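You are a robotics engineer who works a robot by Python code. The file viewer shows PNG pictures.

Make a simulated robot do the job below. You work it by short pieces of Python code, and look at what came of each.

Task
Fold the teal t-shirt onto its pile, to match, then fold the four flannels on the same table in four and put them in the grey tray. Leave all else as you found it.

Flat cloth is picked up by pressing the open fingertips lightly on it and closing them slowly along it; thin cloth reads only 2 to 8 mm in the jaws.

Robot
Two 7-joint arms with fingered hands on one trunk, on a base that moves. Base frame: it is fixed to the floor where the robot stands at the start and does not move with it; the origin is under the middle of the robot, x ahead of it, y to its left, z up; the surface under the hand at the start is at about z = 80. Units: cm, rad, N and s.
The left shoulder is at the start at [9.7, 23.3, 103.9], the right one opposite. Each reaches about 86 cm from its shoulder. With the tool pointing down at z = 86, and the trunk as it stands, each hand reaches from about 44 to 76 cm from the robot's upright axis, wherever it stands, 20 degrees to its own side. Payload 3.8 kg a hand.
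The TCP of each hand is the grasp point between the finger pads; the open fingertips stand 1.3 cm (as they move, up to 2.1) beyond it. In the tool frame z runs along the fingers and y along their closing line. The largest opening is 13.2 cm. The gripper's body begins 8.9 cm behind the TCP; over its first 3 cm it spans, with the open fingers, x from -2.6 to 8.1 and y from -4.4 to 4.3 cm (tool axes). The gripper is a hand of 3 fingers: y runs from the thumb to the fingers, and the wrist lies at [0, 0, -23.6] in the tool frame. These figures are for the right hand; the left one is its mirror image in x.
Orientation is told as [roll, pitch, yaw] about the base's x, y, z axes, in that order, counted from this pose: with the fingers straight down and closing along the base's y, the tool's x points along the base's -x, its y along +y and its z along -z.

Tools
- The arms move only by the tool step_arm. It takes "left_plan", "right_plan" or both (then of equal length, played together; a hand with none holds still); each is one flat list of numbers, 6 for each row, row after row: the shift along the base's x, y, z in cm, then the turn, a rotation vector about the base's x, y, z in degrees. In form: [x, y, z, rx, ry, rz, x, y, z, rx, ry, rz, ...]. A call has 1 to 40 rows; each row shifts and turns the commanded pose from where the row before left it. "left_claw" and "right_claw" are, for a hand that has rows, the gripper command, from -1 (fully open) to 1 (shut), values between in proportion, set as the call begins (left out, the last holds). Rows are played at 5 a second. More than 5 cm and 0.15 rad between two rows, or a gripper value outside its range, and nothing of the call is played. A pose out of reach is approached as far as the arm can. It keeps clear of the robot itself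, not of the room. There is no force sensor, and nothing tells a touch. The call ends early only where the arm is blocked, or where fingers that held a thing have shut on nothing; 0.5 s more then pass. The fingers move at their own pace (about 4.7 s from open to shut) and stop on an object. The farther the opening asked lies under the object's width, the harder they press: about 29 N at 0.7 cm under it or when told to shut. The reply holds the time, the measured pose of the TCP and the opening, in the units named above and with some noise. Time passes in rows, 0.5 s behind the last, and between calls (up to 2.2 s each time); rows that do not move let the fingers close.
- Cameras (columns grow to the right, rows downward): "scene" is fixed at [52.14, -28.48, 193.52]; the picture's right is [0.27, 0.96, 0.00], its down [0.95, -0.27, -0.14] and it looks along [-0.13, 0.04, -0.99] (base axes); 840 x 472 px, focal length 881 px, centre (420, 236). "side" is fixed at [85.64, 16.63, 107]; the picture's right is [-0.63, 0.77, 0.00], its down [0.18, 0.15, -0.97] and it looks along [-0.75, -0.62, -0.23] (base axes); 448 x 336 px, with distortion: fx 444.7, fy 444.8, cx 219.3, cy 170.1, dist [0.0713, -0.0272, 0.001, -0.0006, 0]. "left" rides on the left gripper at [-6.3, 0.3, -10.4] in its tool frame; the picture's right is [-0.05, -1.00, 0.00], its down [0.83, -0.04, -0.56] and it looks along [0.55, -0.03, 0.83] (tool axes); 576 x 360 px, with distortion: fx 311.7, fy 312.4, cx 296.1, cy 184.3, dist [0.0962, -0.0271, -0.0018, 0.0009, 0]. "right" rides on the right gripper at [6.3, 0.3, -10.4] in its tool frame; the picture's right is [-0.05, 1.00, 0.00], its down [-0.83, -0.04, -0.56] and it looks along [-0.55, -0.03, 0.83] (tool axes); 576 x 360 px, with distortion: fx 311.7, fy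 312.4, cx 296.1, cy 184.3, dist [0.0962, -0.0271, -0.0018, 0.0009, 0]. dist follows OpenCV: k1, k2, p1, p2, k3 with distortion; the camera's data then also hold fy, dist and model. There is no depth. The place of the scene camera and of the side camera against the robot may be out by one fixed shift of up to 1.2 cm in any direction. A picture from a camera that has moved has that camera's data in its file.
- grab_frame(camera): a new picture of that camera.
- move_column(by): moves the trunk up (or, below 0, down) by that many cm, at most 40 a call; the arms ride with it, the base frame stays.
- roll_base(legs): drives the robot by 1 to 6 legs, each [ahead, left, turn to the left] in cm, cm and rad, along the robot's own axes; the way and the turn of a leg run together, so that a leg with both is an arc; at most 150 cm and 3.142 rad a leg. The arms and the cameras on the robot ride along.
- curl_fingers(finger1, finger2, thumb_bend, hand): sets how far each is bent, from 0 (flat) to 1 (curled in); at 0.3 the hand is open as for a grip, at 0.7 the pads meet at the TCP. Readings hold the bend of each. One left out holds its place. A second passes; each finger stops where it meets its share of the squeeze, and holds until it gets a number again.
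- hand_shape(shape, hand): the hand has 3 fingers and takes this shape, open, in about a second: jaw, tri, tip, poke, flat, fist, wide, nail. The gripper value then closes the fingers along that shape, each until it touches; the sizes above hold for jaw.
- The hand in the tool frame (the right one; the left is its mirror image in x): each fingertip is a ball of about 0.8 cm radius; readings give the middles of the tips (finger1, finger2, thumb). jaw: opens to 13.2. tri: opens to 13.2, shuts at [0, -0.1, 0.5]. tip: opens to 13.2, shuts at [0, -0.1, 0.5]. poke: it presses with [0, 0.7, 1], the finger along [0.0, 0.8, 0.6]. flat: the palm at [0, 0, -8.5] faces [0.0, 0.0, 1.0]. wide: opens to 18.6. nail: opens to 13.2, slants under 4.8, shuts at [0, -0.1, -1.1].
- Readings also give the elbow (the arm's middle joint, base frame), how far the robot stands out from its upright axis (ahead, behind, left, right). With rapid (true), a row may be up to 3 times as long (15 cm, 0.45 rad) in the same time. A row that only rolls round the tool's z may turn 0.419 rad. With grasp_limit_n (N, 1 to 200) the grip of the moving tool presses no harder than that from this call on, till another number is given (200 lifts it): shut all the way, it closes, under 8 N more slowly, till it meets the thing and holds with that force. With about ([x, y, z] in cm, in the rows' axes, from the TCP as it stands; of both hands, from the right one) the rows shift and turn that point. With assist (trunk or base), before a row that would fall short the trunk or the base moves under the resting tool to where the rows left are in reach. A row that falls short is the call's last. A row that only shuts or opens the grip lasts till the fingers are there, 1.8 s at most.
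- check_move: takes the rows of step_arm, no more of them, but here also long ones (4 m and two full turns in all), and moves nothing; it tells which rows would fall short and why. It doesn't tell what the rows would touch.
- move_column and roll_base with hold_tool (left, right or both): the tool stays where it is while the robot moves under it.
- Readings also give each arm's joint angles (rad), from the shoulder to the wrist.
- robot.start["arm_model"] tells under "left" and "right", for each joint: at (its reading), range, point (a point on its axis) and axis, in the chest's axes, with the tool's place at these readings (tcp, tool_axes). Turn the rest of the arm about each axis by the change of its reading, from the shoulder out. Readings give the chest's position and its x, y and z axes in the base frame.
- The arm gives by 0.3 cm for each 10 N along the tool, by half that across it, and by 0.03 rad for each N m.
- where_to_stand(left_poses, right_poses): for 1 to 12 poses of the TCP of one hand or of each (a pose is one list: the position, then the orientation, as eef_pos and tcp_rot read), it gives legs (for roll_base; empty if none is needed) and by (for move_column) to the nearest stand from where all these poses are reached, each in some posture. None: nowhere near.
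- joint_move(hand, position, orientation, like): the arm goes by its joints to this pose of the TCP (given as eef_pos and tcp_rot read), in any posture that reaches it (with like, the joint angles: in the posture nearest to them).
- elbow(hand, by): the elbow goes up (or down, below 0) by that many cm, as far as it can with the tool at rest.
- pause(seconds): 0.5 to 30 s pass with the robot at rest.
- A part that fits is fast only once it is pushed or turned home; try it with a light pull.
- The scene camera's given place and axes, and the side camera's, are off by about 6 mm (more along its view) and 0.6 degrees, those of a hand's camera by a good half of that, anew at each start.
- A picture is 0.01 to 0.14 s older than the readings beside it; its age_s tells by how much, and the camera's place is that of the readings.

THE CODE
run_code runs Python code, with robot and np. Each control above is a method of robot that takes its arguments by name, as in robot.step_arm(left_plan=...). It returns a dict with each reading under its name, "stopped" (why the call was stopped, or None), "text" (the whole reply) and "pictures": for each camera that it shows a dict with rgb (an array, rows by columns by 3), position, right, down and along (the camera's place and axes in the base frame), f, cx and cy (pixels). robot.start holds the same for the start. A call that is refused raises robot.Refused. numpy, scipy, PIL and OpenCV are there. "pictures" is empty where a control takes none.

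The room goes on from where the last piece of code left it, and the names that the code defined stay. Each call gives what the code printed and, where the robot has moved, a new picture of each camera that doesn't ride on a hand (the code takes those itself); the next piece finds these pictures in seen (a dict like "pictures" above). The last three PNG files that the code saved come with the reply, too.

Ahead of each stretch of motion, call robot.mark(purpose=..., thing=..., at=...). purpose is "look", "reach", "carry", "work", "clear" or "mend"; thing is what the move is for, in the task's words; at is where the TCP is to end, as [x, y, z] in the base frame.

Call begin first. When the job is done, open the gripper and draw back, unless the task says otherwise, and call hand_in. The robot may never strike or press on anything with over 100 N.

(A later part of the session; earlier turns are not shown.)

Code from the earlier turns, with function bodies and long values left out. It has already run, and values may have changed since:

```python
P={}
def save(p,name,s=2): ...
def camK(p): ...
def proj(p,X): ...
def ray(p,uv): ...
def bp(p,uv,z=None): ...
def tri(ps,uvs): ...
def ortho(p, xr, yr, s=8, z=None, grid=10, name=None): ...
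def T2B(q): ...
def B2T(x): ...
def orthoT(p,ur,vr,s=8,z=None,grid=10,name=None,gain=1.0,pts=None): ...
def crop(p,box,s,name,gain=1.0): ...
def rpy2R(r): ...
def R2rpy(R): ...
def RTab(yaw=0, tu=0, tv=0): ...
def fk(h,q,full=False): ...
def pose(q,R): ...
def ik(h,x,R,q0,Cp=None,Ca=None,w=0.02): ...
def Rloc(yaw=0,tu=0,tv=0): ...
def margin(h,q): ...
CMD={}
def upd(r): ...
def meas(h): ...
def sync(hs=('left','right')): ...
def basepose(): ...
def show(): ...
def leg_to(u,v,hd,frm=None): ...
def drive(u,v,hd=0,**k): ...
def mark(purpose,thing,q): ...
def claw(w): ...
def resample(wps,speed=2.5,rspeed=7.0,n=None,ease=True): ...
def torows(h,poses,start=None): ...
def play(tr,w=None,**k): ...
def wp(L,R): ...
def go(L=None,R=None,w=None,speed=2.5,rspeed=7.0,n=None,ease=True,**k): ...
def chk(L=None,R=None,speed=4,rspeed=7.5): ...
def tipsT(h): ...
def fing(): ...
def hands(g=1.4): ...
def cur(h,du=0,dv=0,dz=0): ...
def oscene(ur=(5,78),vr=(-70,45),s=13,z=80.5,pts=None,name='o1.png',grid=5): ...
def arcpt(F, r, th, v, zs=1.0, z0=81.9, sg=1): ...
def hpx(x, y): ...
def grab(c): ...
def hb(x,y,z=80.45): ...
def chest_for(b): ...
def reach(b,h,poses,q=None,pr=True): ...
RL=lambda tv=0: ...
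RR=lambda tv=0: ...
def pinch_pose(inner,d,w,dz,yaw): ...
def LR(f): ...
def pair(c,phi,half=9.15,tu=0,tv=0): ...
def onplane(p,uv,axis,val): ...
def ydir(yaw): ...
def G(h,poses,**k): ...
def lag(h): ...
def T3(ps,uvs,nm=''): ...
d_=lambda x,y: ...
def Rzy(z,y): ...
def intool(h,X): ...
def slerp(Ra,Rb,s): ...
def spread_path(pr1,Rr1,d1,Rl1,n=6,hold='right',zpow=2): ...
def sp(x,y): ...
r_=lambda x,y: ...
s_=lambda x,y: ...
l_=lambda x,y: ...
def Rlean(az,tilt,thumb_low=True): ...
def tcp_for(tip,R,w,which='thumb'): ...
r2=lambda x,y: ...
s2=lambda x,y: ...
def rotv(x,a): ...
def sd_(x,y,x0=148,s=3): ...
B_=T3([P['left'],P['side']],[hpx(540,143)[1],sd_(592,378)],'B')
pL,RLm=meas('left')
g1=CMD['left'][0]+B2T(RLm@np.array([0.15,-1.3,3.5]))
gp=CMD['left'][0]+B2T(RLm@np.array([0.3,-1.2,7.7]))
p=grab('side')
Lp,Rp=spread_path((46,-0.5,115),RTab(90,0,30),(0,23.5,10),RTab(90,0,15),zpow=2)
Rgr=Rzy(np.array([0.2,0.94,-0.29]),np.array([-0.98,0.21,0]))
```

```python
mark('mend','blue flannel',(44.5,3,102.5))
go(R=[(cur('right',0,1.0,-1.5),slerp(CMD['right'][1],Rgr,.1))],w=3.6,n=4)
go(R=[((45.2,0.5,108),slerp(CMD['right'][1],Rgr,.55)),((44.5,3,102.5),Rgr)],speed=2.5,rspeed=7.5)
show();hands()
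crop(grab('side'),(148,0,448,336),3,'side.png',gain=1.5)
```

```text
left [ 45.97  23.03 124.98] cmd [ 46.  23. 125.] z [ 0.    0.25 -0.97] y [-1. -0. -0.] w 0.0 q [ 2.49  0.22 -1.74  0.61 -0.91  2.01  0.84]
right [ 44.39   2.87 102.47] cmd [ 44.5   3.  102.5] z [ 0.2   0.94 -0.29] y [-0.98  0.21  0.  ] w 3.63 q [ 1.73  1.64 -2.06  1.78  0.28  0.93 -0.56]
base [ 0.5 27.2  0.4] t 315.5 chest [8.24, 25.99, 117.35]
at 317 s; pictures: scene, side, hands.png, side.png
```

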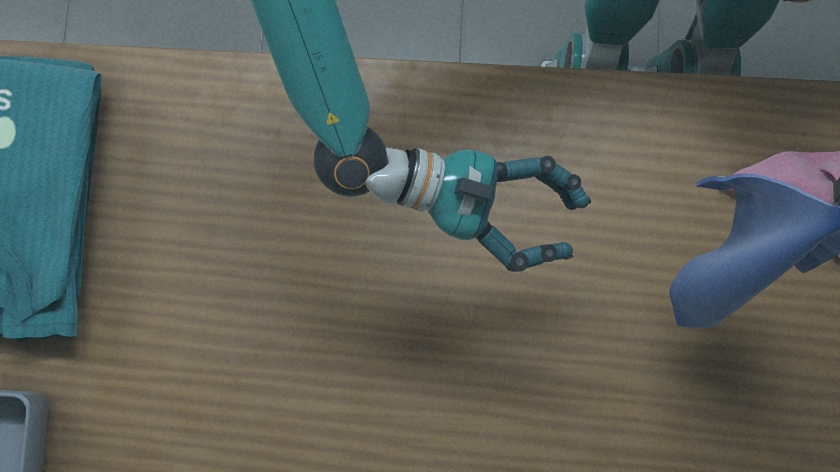

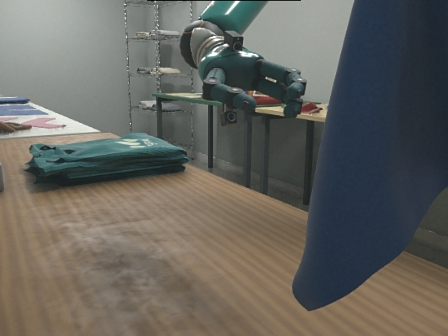

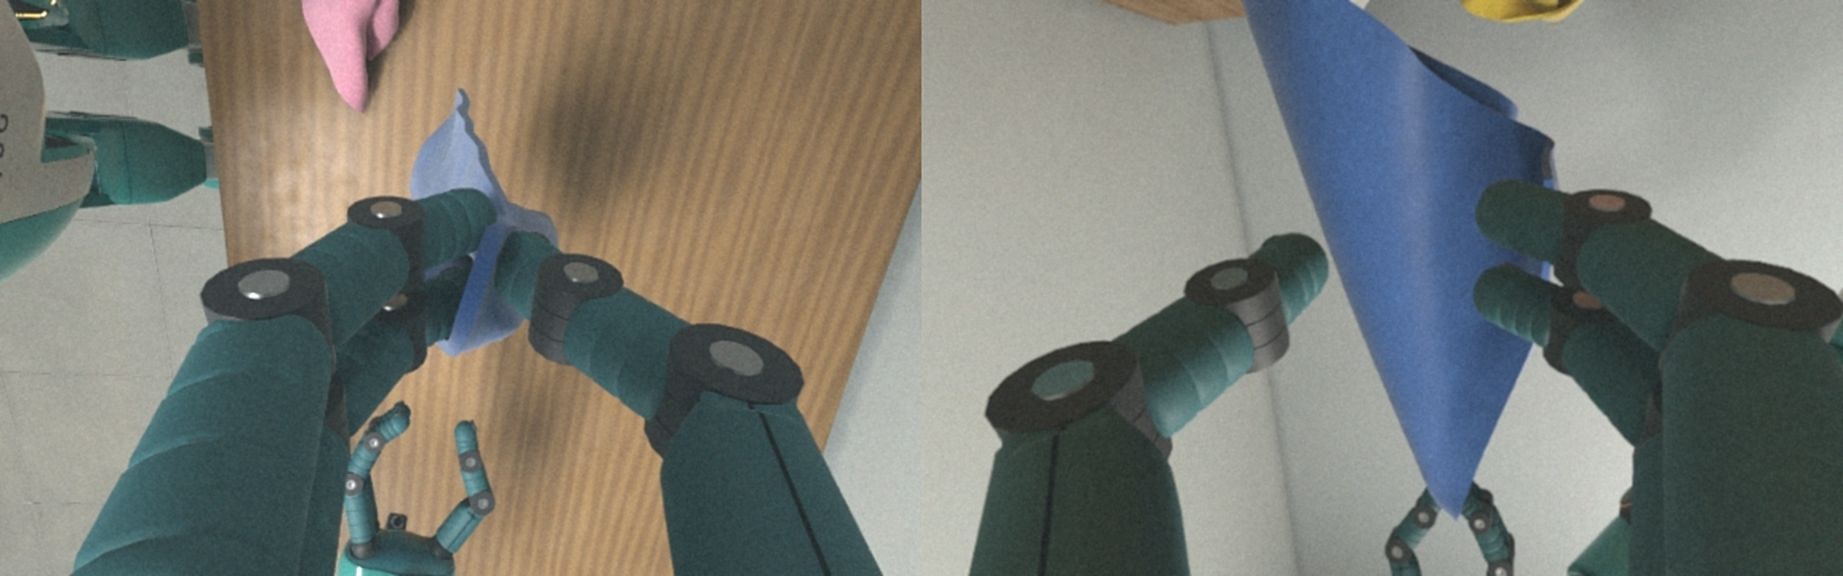

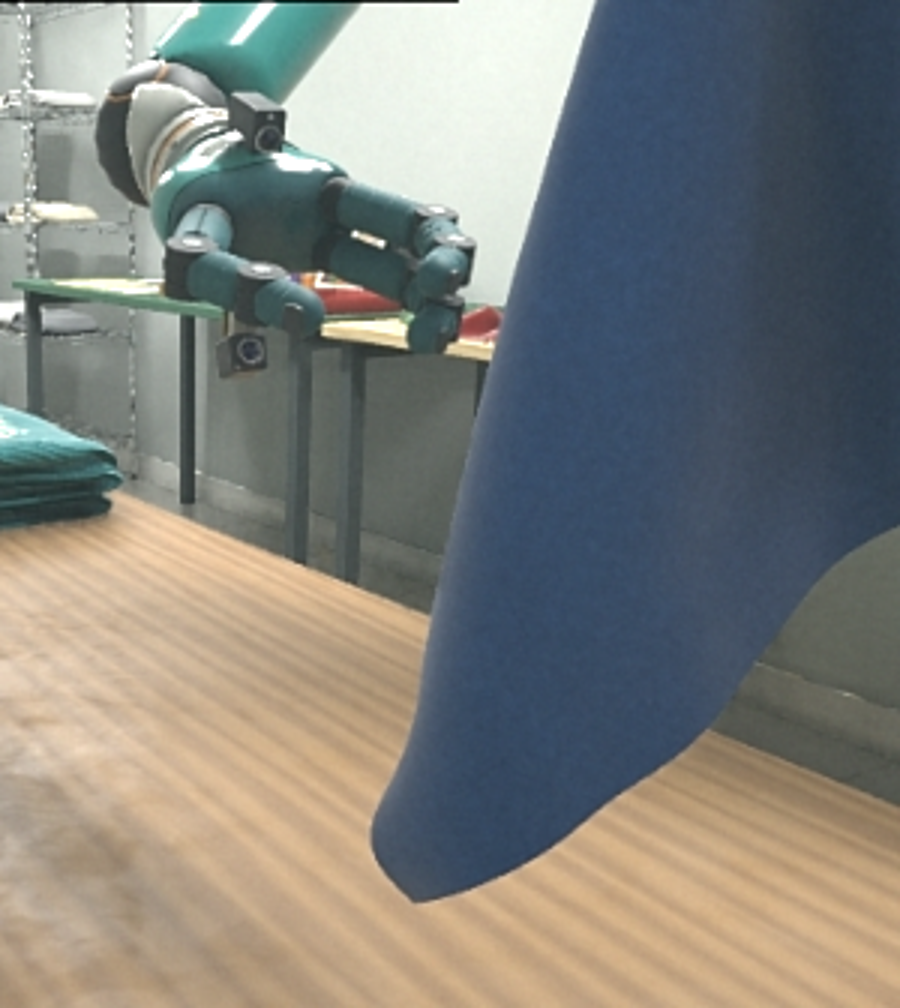

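```python
ps=grab('scene');crop(ps,(660,140,840,340),6,'scene.png',gain=1.5)
crop(P['right'],(280,20,430,230),6,'r.png',gain=1.5)
A_=T3([ps,P['right']],[(697,183),hpx(1549,140)[1]],'A');print(intool('right',A_))
X=T3([ps,P['right']],[(697,183),hpx(1556,188)[1]],'A2');print(intool('right',X))
```

```text
A [ 39.2  17.9 100. ] [0.9 0.9]
[-1.5  8.2 13.8]
A2 [ 39.3  17.3 102.1] [0.47 0.47]
[-3.4  8.  12.6]
at 319 s; pictures: scene.png, r.png
```

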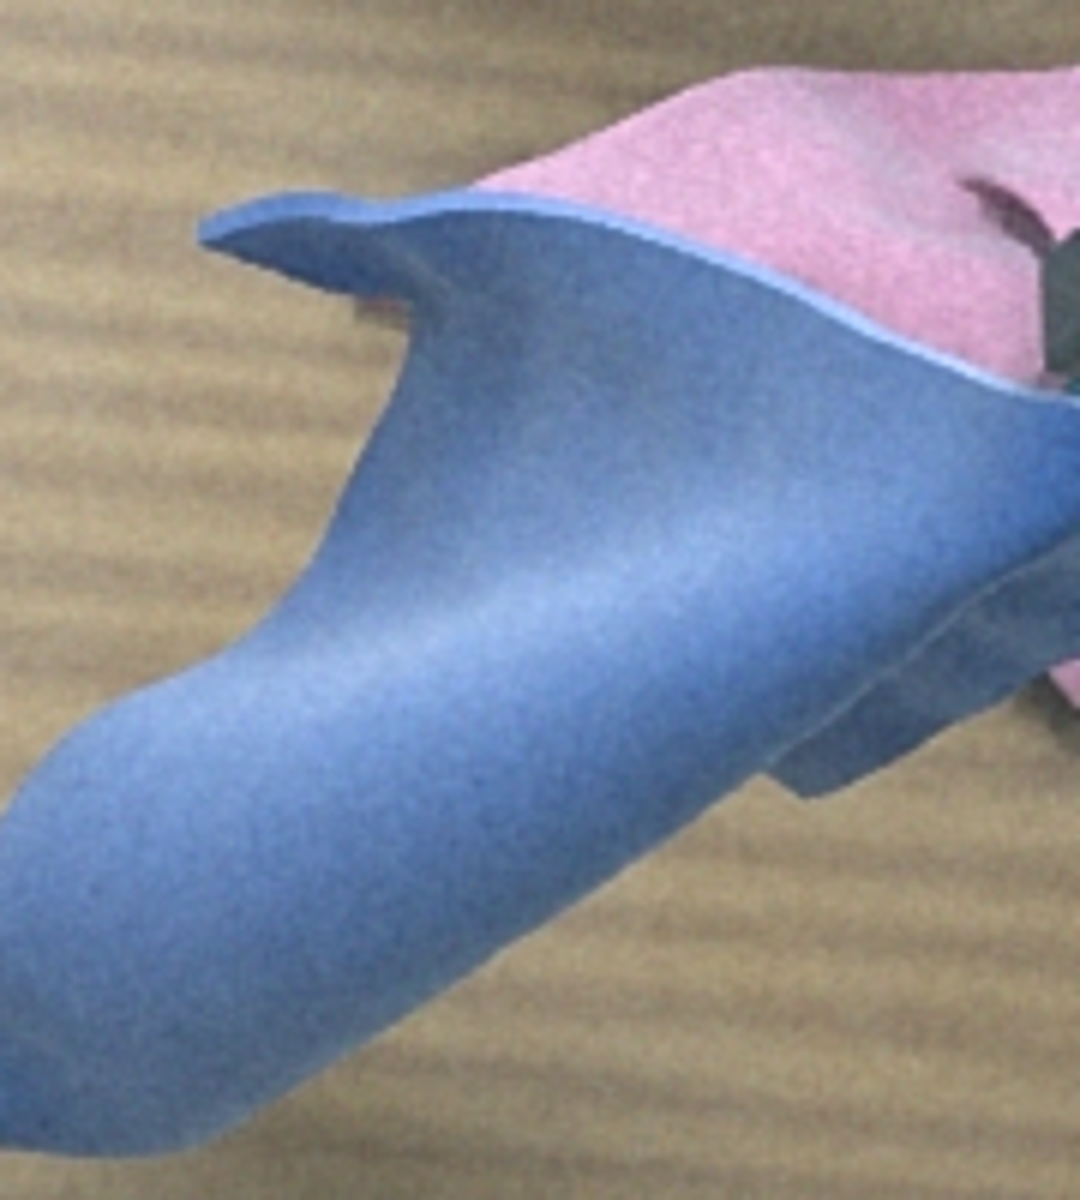

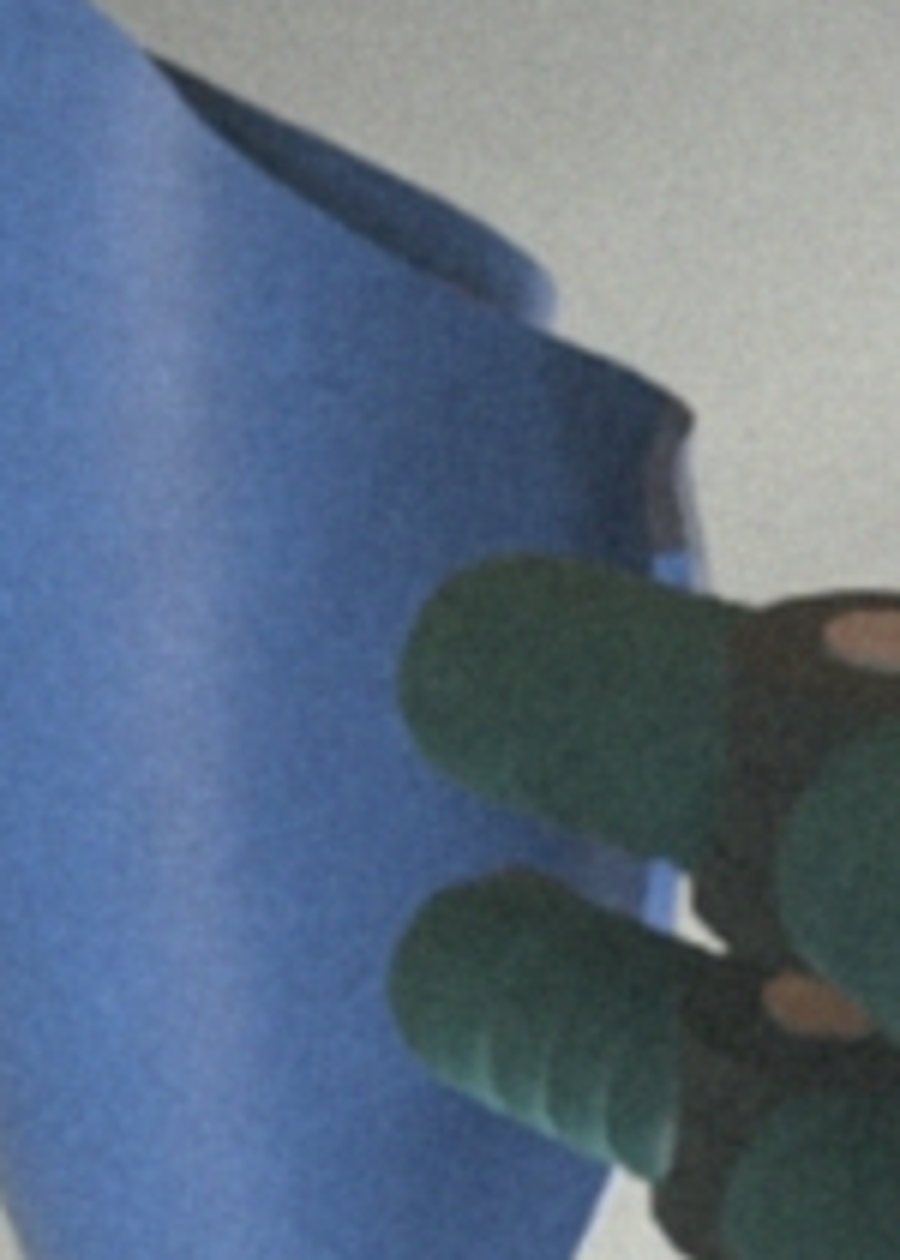

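```python
ps=grab('scene');pr_=grab('right')
A_=T3([ps,pr_],[(693.3,179.2),(392,112.5)],'A');print(intool('right',A_))
X=T3([ps,pr_],[(660+410/6,140+305/6),(280+690/6,20+410/6)],'low');print(intool('right',X))
tt=tipsT('right');print(tt.round(1))
crop(ps,(520,140,760,300),6,'scene.png',gain=1.5)
crop(pr_,(280,20,430,230),6,'r.png',gain=1.5)
print(onplane(ps,(565,250),2,tt[2][2]))
```

```text
A [ 39.2  17.  101.8] [0.88 0.88]
[-3.   8.  12.4]
low [ 39.4  21.3 100.1] [0.33 0.33]
[-2.5  8.7 17. ]
[[ 41.9   3.5 101.2]
 [ 42.1   4.1 103.5]
 [ 47.1   2.7 102.4]]
[ 46.7   3.5 102.4]
at 322 s; pictures: scene.png, r.png
```

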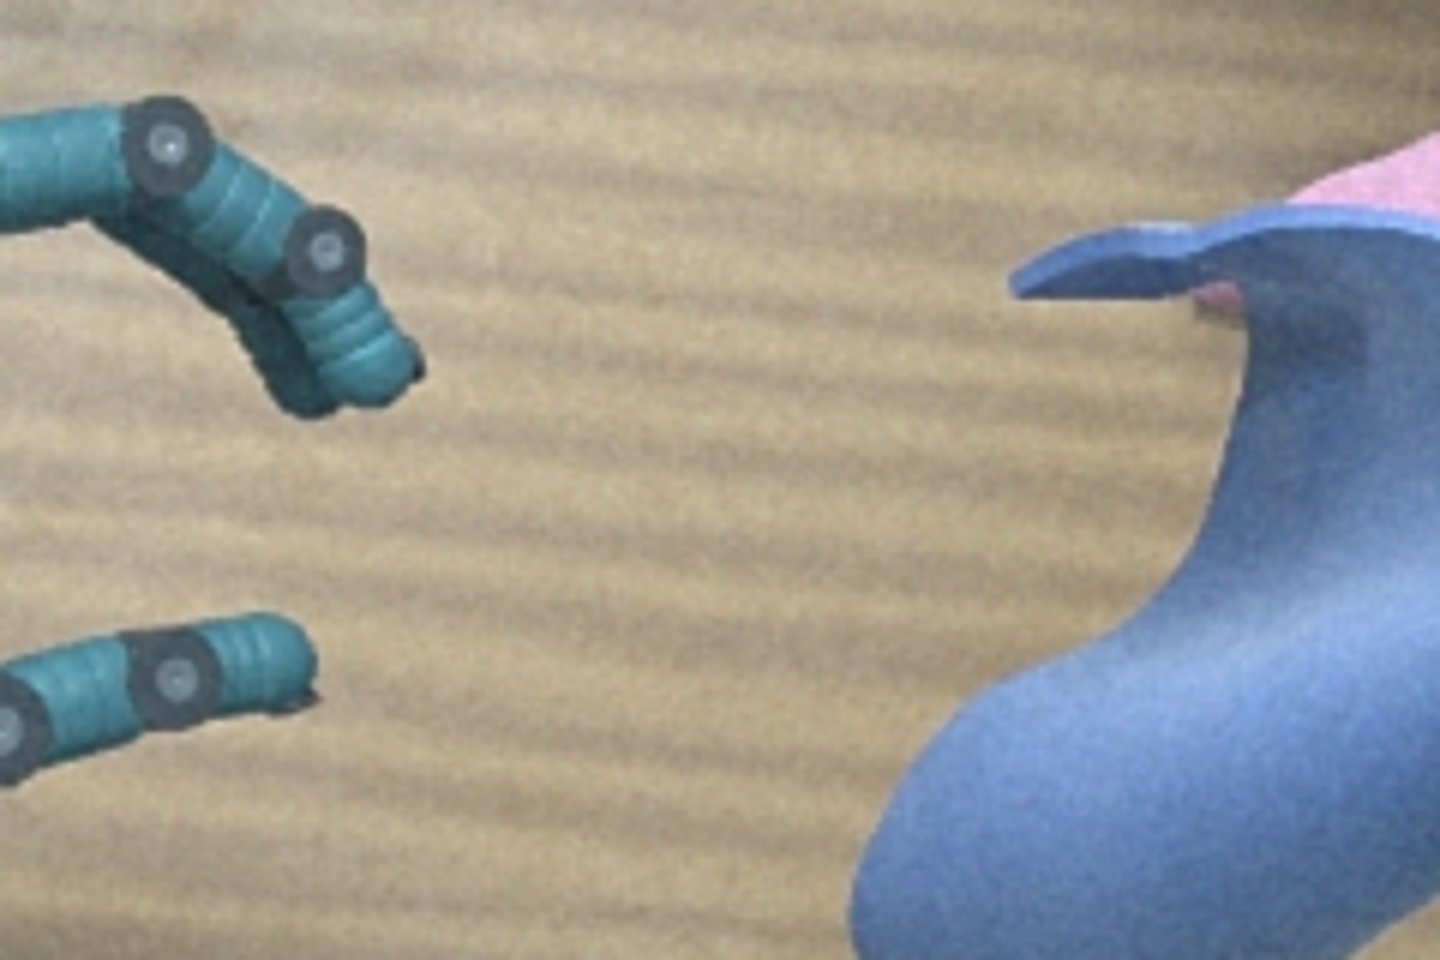

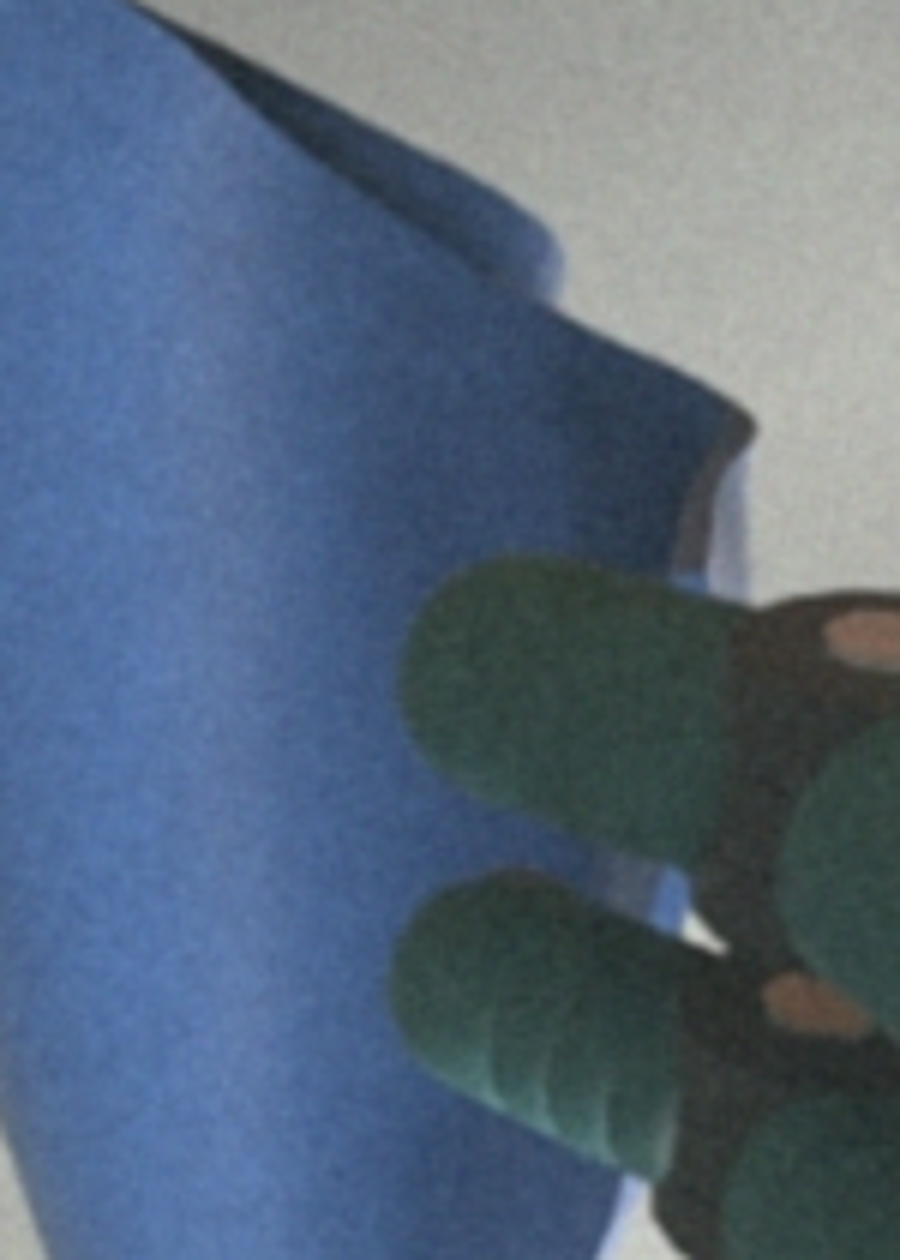

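```python
def Rside(az,pitch=17,thumb_far=True):
    a=np.radians(az);t=np.radians(pitch)
    z=np.array([np.cos(a)*np.cos(t),np.sin(a)*np.cos(t),-np.sin(t)])
    y=np.array([-np.sin(a),np.cos(a),0.])
    if (y[0]>0)==thumb_far: y=-y
    return Rzy(z,y)
Rgr=Rside(96)
A_=np.array([39.9,16.2,101.8])
pre=A_-B2T(Rgr@np.array([1.5,0,5.5]));print(pre,B2T(Rgr[:,0]))
mark('reach','blue flannel',pre)
go(R=[(pre,Rgr)],speed=2.5)
show()
ps=grab('scene');pr_=grab('right')
crop(ps,(580,120,820,280),6,'scene.png',gain=1.5)
crop(pr_,(200,20,400,250),5,'r.png',gain=1.5)
```

```text
[ 40.40394412  11.40529199 104.84250151] [ 0.03056116 -0.29077006 -0.95630476]
left [ 46.02  23.01 124.94] cmd [ 46.  23. 125.] z [ 0.    0.25 -0.97] y [-1.  0. -0.] w 0.0 q [ 2.49  0.22 -1.74  0.61 -0.91  2.01  0.84]
right [ 40.35  11.27 104.75] cmd [ 40.4   11.41 104.84] z [-0.1   0.95 -0.29] y [-0.99 -0.1  -0.  ] w 3.63 q [ 1.83  1.5  -2.03  1.85  0.18  1.   -0.48]
base [ 0.5 27.2  0.4] t 323.6 chest [8.29, 25.98, 117.3]
at 324 s; pictures: scene, side, scene.png, r.png
```

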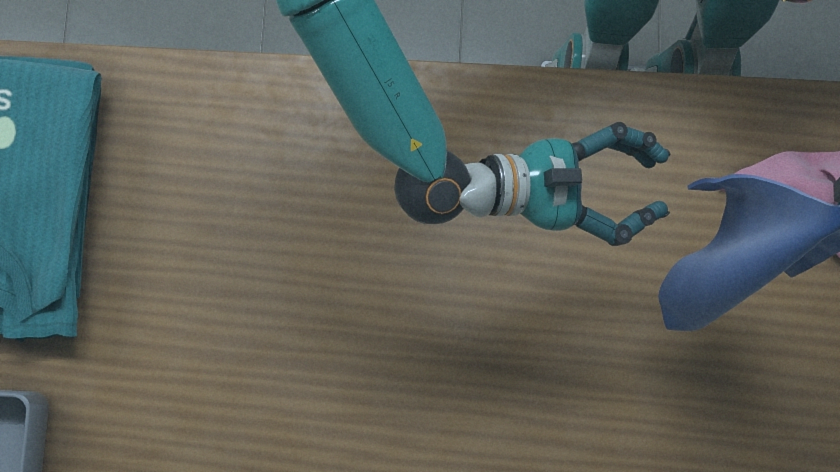

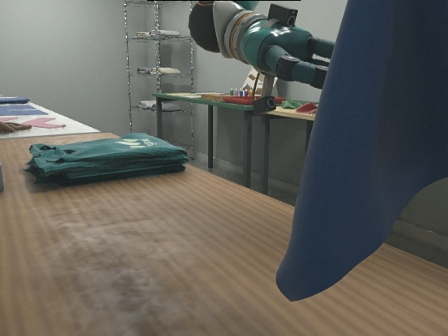

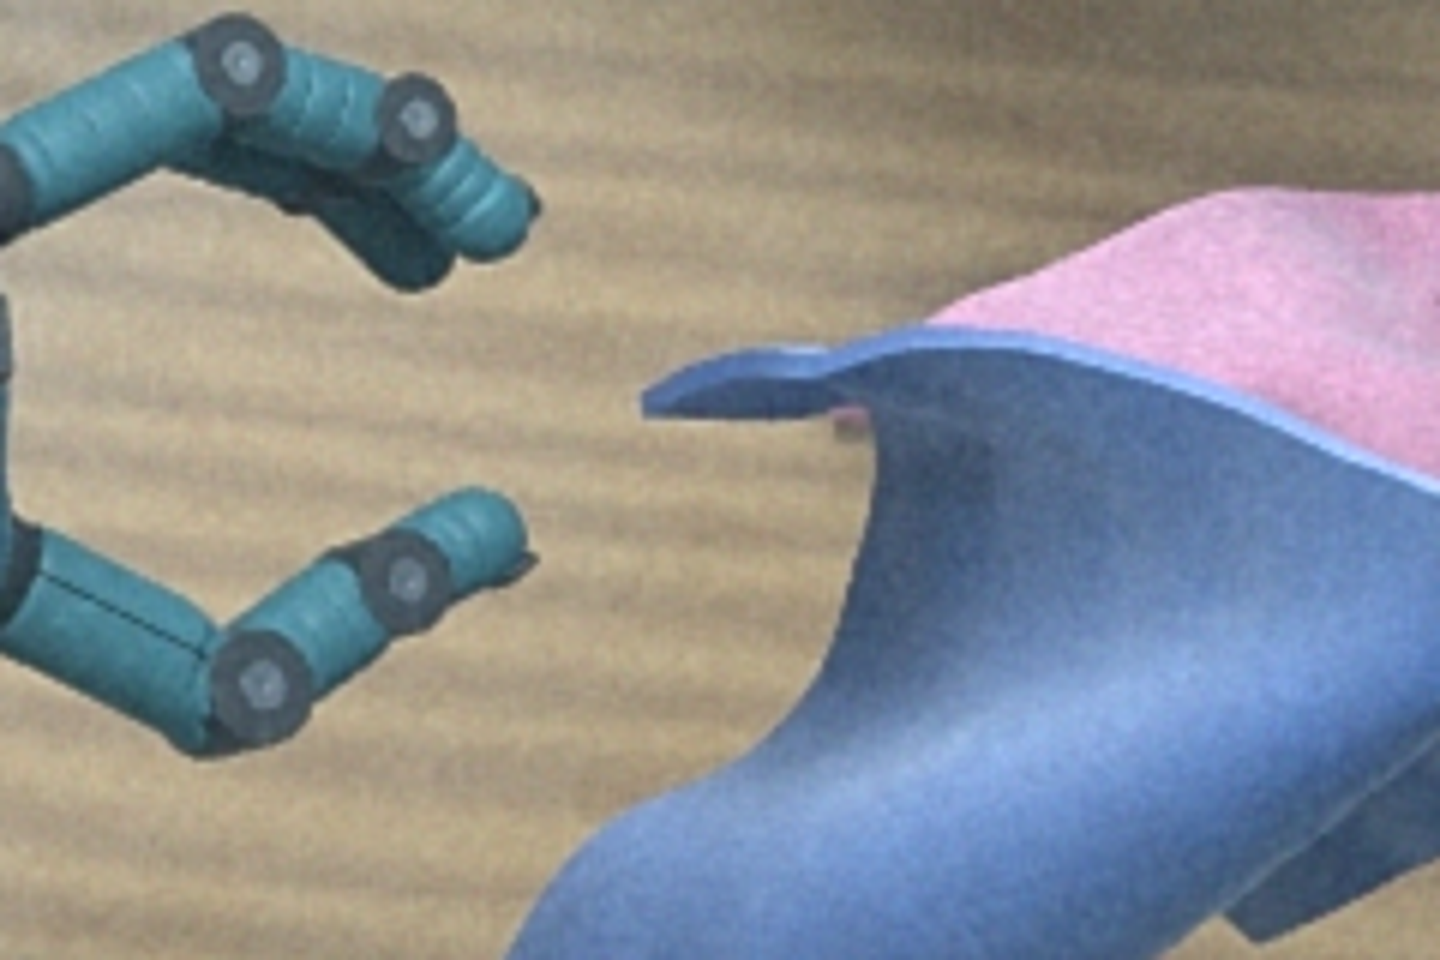

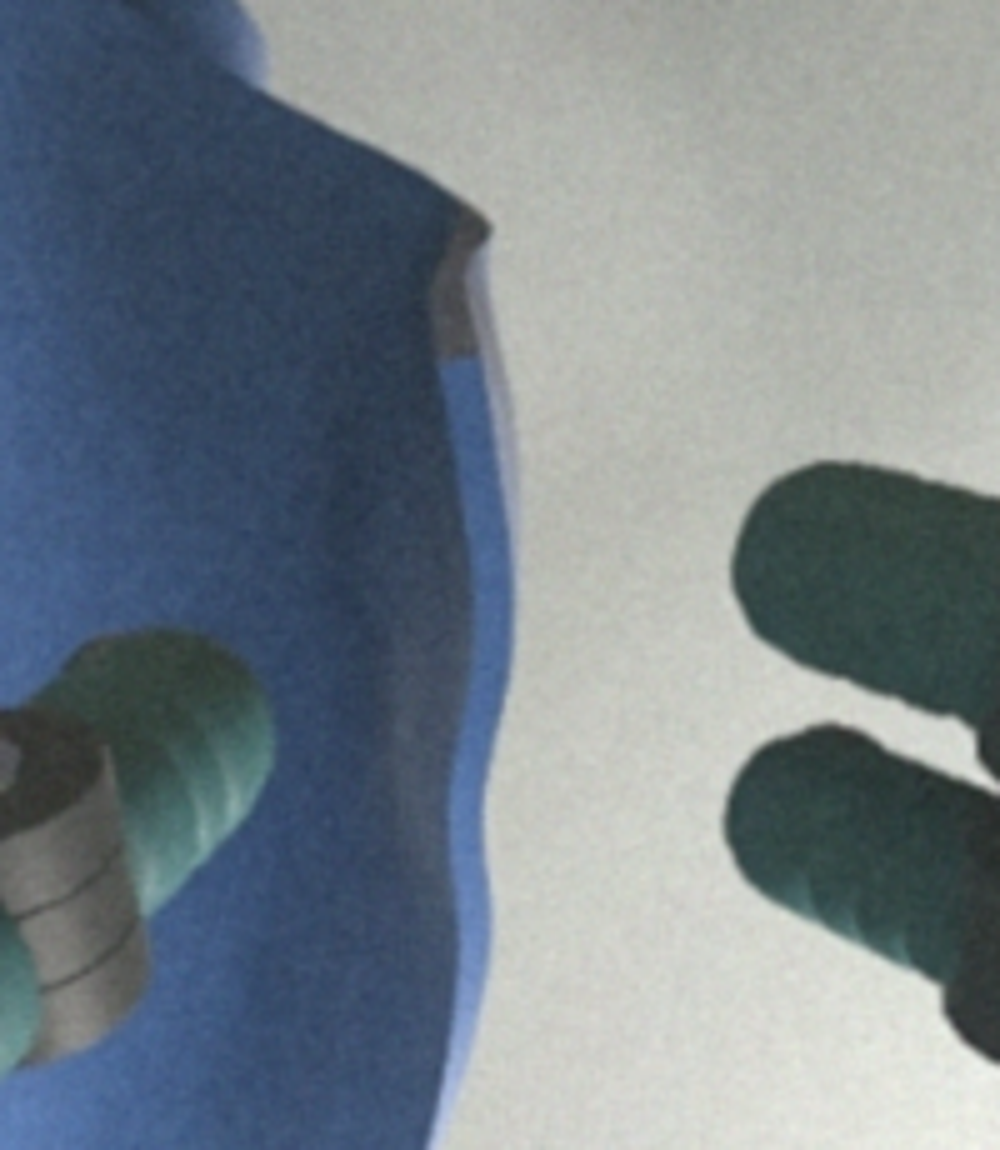

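```python
def shifted(ps,uv,X):
    """copy of a fixed camera's picture, shifted so that pixel uv meets the told point X (table frame)"""
    c,v=ray(ps,uv);v=v[0]/np.linalg.norm(v[0]);Xb=T2B(np.array(X,float));d=Xb-(c+v*((Xb-c)@v))
    q=dict(ps);q['position']=np.array(ps['position'])+d;print('shift',B2T(d).round(2));return q
q=shifted(ps,(580+480/6,120+535/6),tipsT('right')[2])
A_=T3([q,pr_],[(580+645/6,120+405/6),(200+460/5,20+357/5)],'A');At=intool('right',A_);print(At)
pR,RRm=meas('right')
d=np.array([At[0]-1.6,At[1]+0.2,At[2]+1.3]);print(d)
if np.abs(d[:2]).max()<1.2 and 5<d[2]<8.5:
    gp=CMD['right'][0]+B2T(RRm@d)
    mark('reach','blue flannel',gp)
    go(R=[gp],speed=2.2)
    go(R=[gp],w=0,n=3)
    show();hands()
    crop(grab('scene'),(580,120,820,280),6,'scene.png',gain=1.5)
```

```text
shift [ 0.64 -0.73 -0.31]
A [ 40.   15.5 101.9] [0. 0.]
[ 1.4 -0.1  4.9]
[-0.2  0.1  6.2]
left [ 45.97  23.02 124.97] cmd [ 46.  23. 125.] z [ 0.    0.25 -0.97] y [-1.  0. -0.] w 0.0 q [ 2.49  0.22 -1.74  0.61 -0.91  2.01  0.84]
right [ 39.61  17.2  103.16] cmd [ 39.68  17.35 103.21] z [-0.1   0.95 -0.29] y [-0.99 -0.1  -0.  ] w 0.0 q [ 1.78  1.4  -1.97  1.94  0.23  0.81 -0.52]
base [ 0.5 27.2  0.4] t 328.2 chest [8.28, 25.98, 117.3]
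at 328 s; pictures: scene, side, hands.png, scene.png
```

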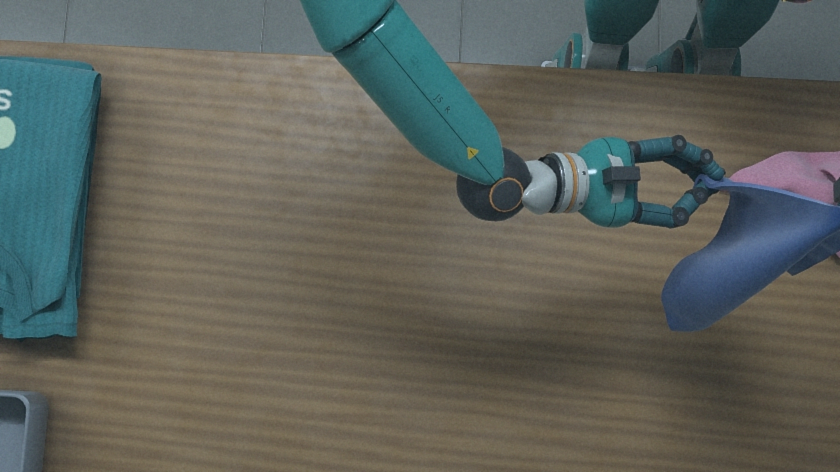

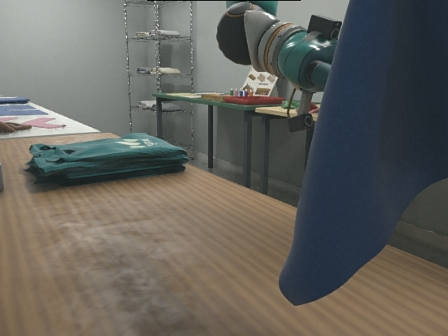

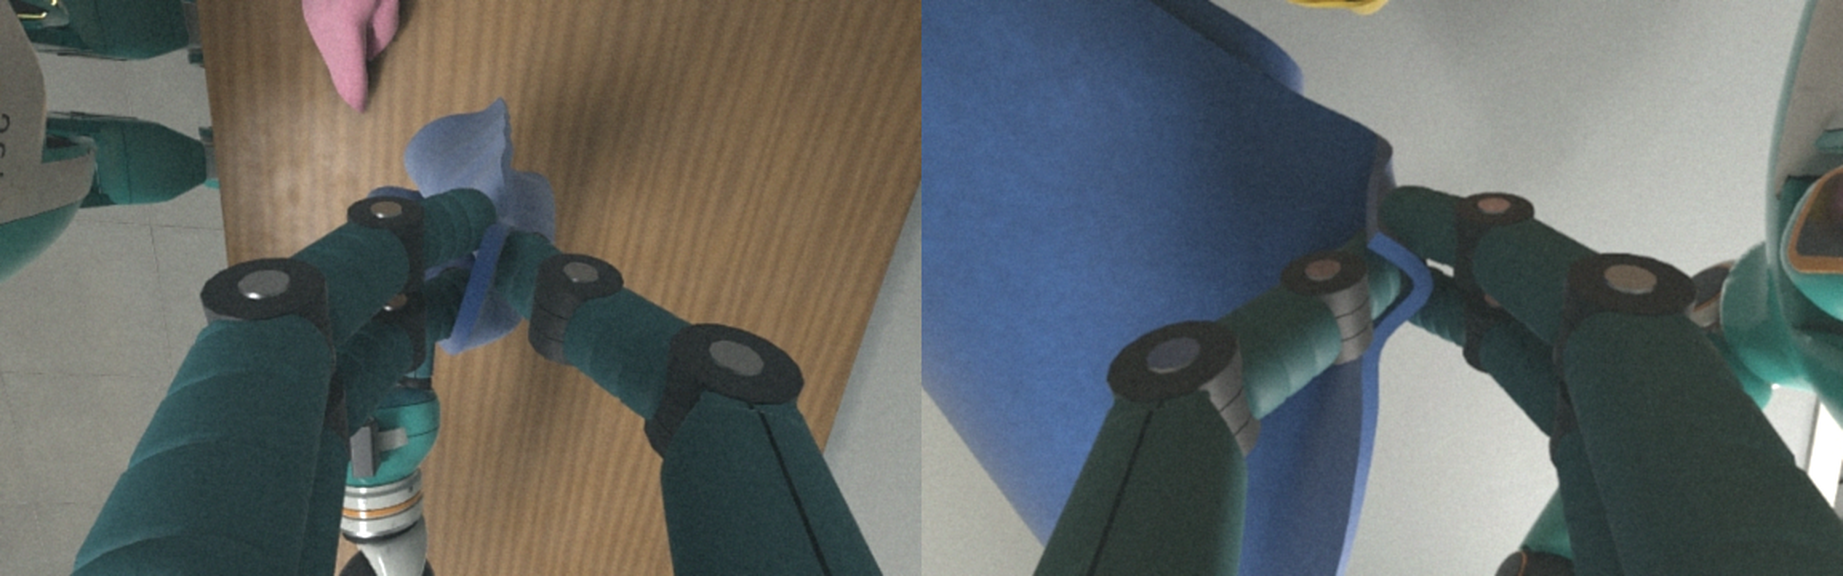

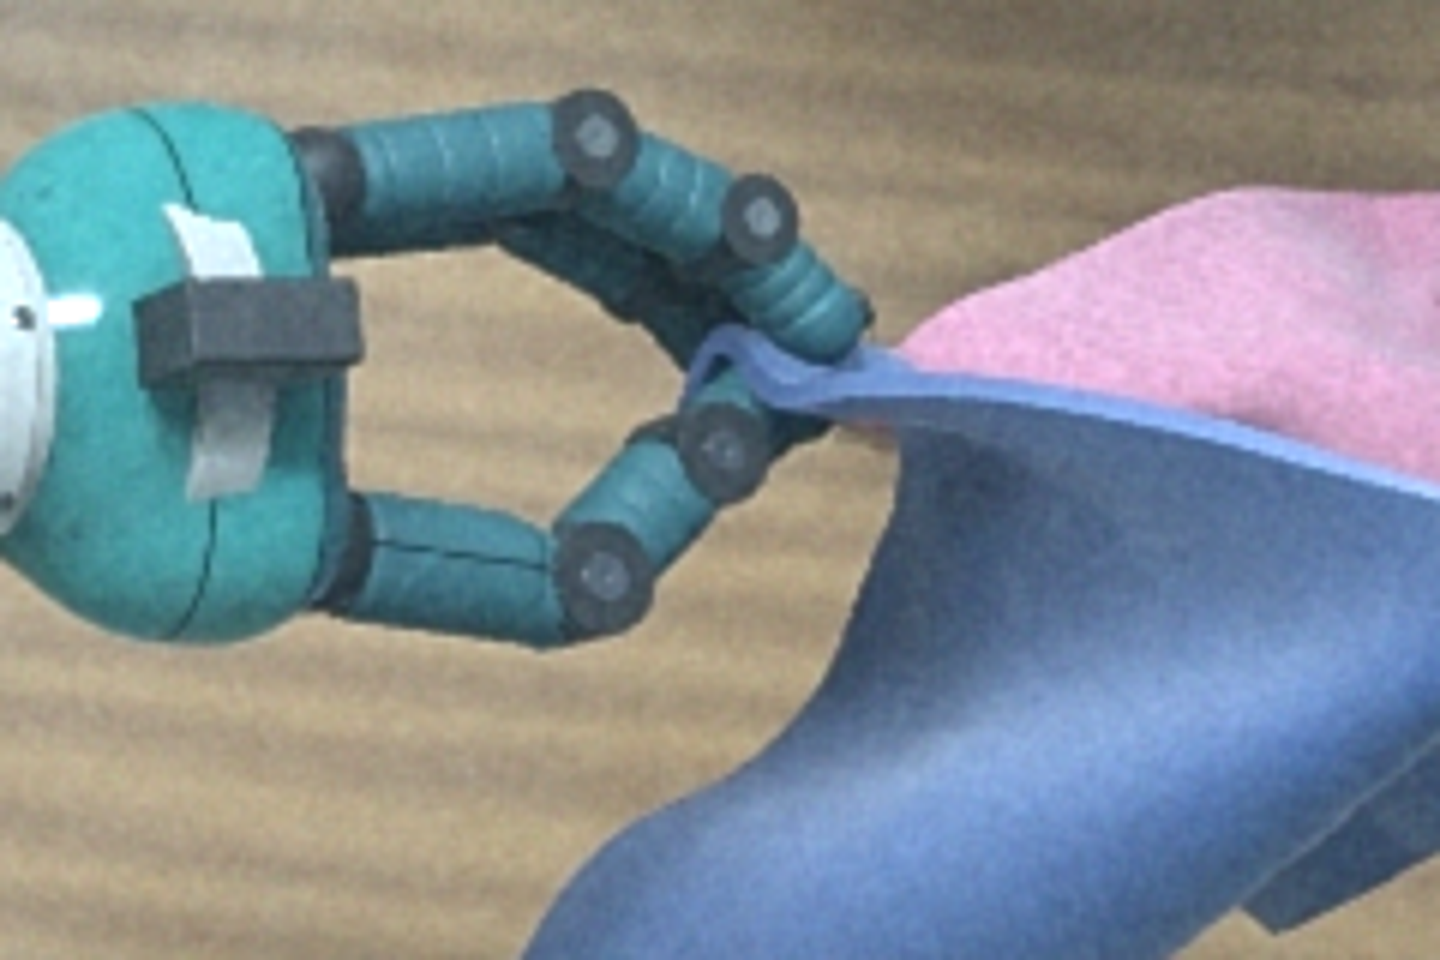

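```python
Lp,Rp=spread_path((41,19,108.8),RTab(90),(0,-24.3,0),RTab(90),hold='left',zpow=2.2)
for a,b in zip(Lp,Rp): print(a[0].round(1),b[0].round(1))
r=chk(Lp,Rp)
if r['text'].startswith('every row'):
    mark('work','blue flannel',Lp[-1][0])
    go(Lp,Rp,speed=2.8,rspeed=7)
    show();hands()
    crop(grab('side'),(100,0,448,336),3,'side.png',gain=1.5)
```

```text
[ 45.2  22.3 124.7] [ 39.4  12.  104.8]
[ 44.3  21.7 123.6] [ 39.4   7.1 106.5]
[ 43.5  21.  121.5] [ 39.5   2.8 107.8]
[ 42.7  20.3 118.4] [ 39.9  -0.7 108.8]
[ 41.8  19.7 114.2] [ 40.4  -3.5 109.2]
[ 41.   19.  108.8] [ 41.   -5.3 108.8]
every row is in reach
left fingertips at the last pose, as now bent (base frame): [[44.7, 6.2, 108.2], [43.9, 3.9, 108.1], [45.7, 4.6, 108.3]]
right fingertips at the last pose, as now bent (base frame): [[36.4, -19.3, 108.2], [36.8, -16.9, 108.1], [37.6, -18.5, 108.2]]
left [ 41.02  19.02 108.76] cmd [ 41.   19.  108.8] z [ 0. -0. -1.] y [-1.   -0.01 -0.  ] w 0.0 q [ 2.35  0.47 -1.71  1.44 -0.9   1.34  1.29]
right [ 40.95  -5.51 108.81] cmd [ 41.   -5.3 108.8] z [ 0.  0. -1.] y [-1.  0.  0.] w 0.0 q [ 2.47  1.54 -2.15  1.92 -1.09  1.42  0.66]
base [ 0.5 27.3  0.4] t 331.6 chest [8.27, 25.99, 117.31]
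at 333 s; pictures: scene, side, hands.png, side.png
```

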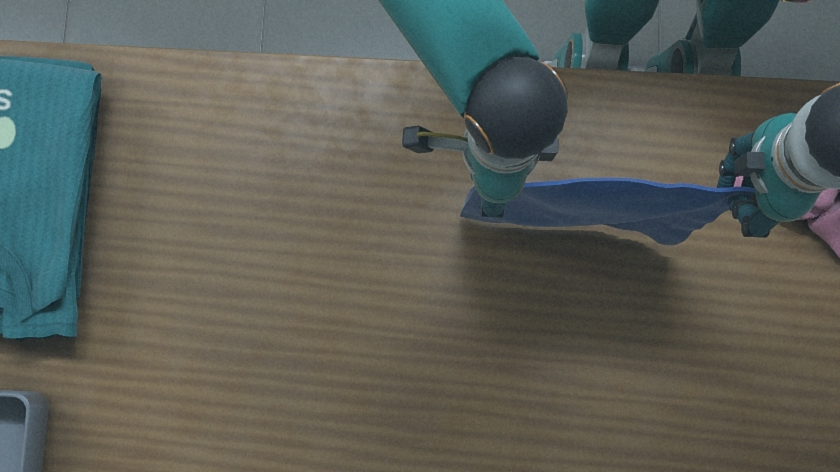

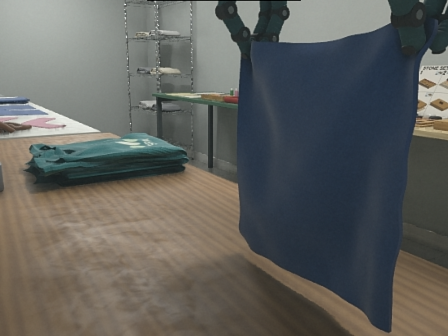

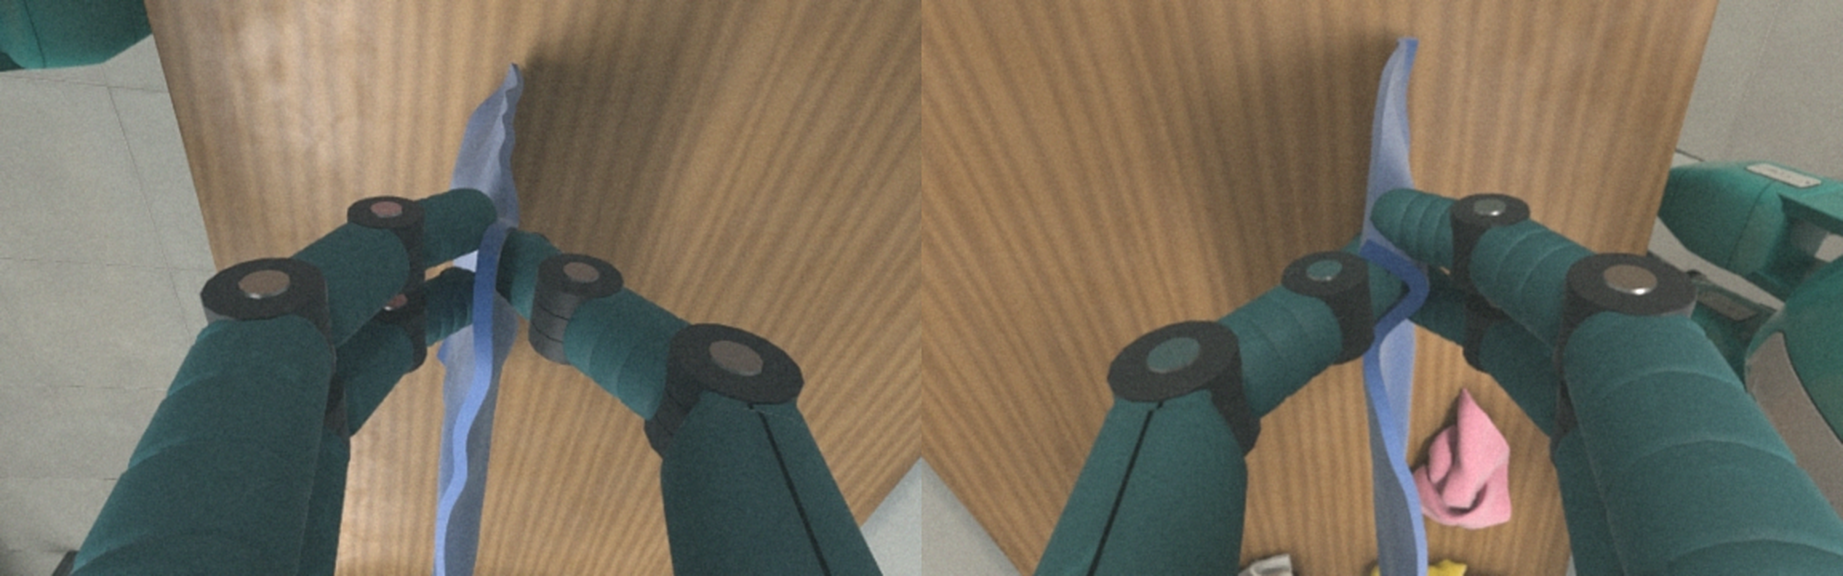

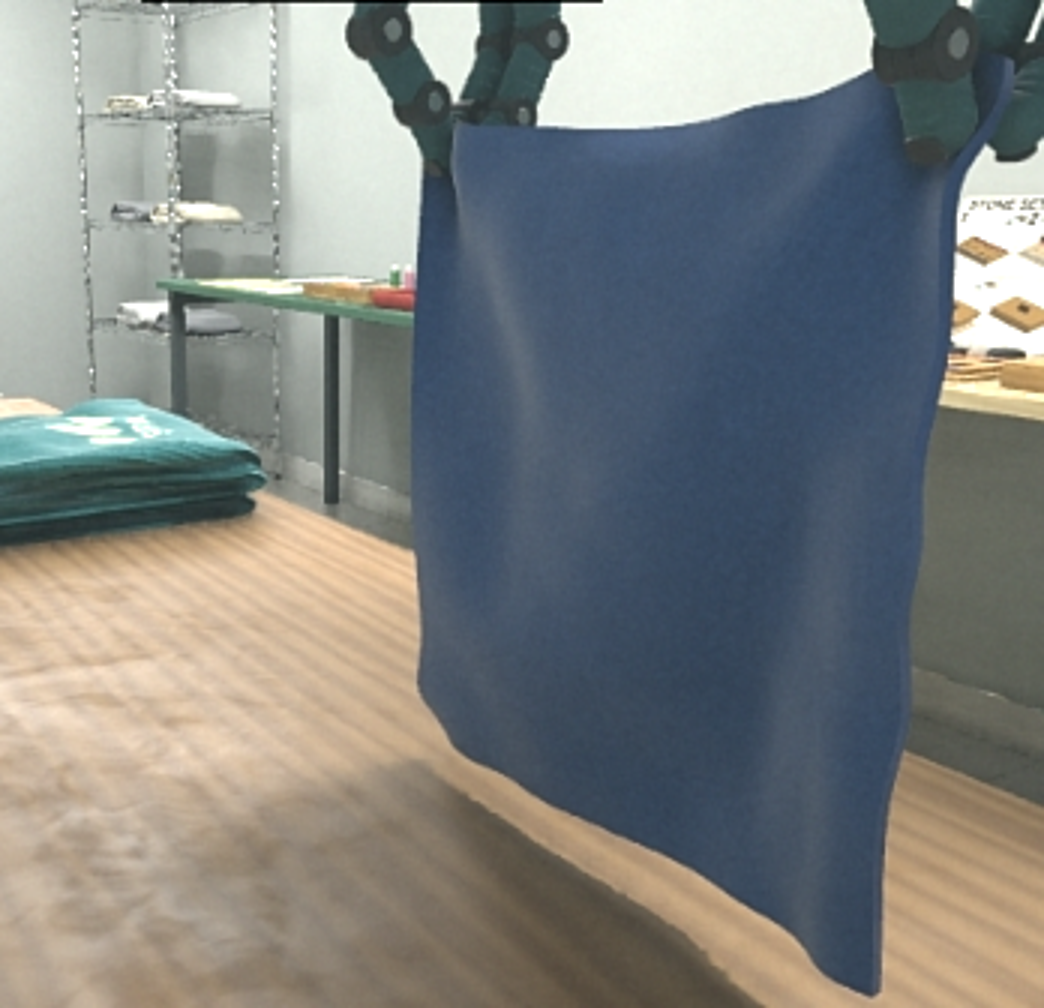

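```python
def two(u,z,tu,vl,vr): return ((u,vl,z),RTab(90,tu)),((u,vr,z),RTab(90,tu))
W=[two(44.5,106.2,0,19.3,-5.8),two(52,99.6,0,19.4,-6.0),two(58.5,93.4,5,19.4,-6.0)]
Lp=[a for a,b in W];Rp=[b for a,b in W]
mark('work','blue flannel',Lp[-1][0])
go(Lp,Rp,speed=2.4)
show();hands()
oscene((30,70),(-20,30),20)
orthoT(P['right'],(35,65),(-15,25),20,80.4,name='r.png')
```

```text
left [58.42 19.35 93.36] cmd [58.5 19.4 93.4] z [ 0.09 -0.01 -1.  ] y [-1.    0.   -0.09] w 0.0 q [ 1.95  0.08 -1.82  0.54 -1.07  1.31  0.78]
right [58.48 -6.12 93.34] cmd [58.5 -6.  93.4] z [ 0.08  0.01 -1.  ] y [-1.   -0.   -0.08] w 0.0 q [ 1.93  1.09 -2.06  1.27 -1.08  1.07  0.38]
base [ 0.5 27.2  0.4] t 336.2 chest [8.27, 25.98, 117.31]
at 336 s; pictures: scene, side, hands.png, o1.png, r.png
```

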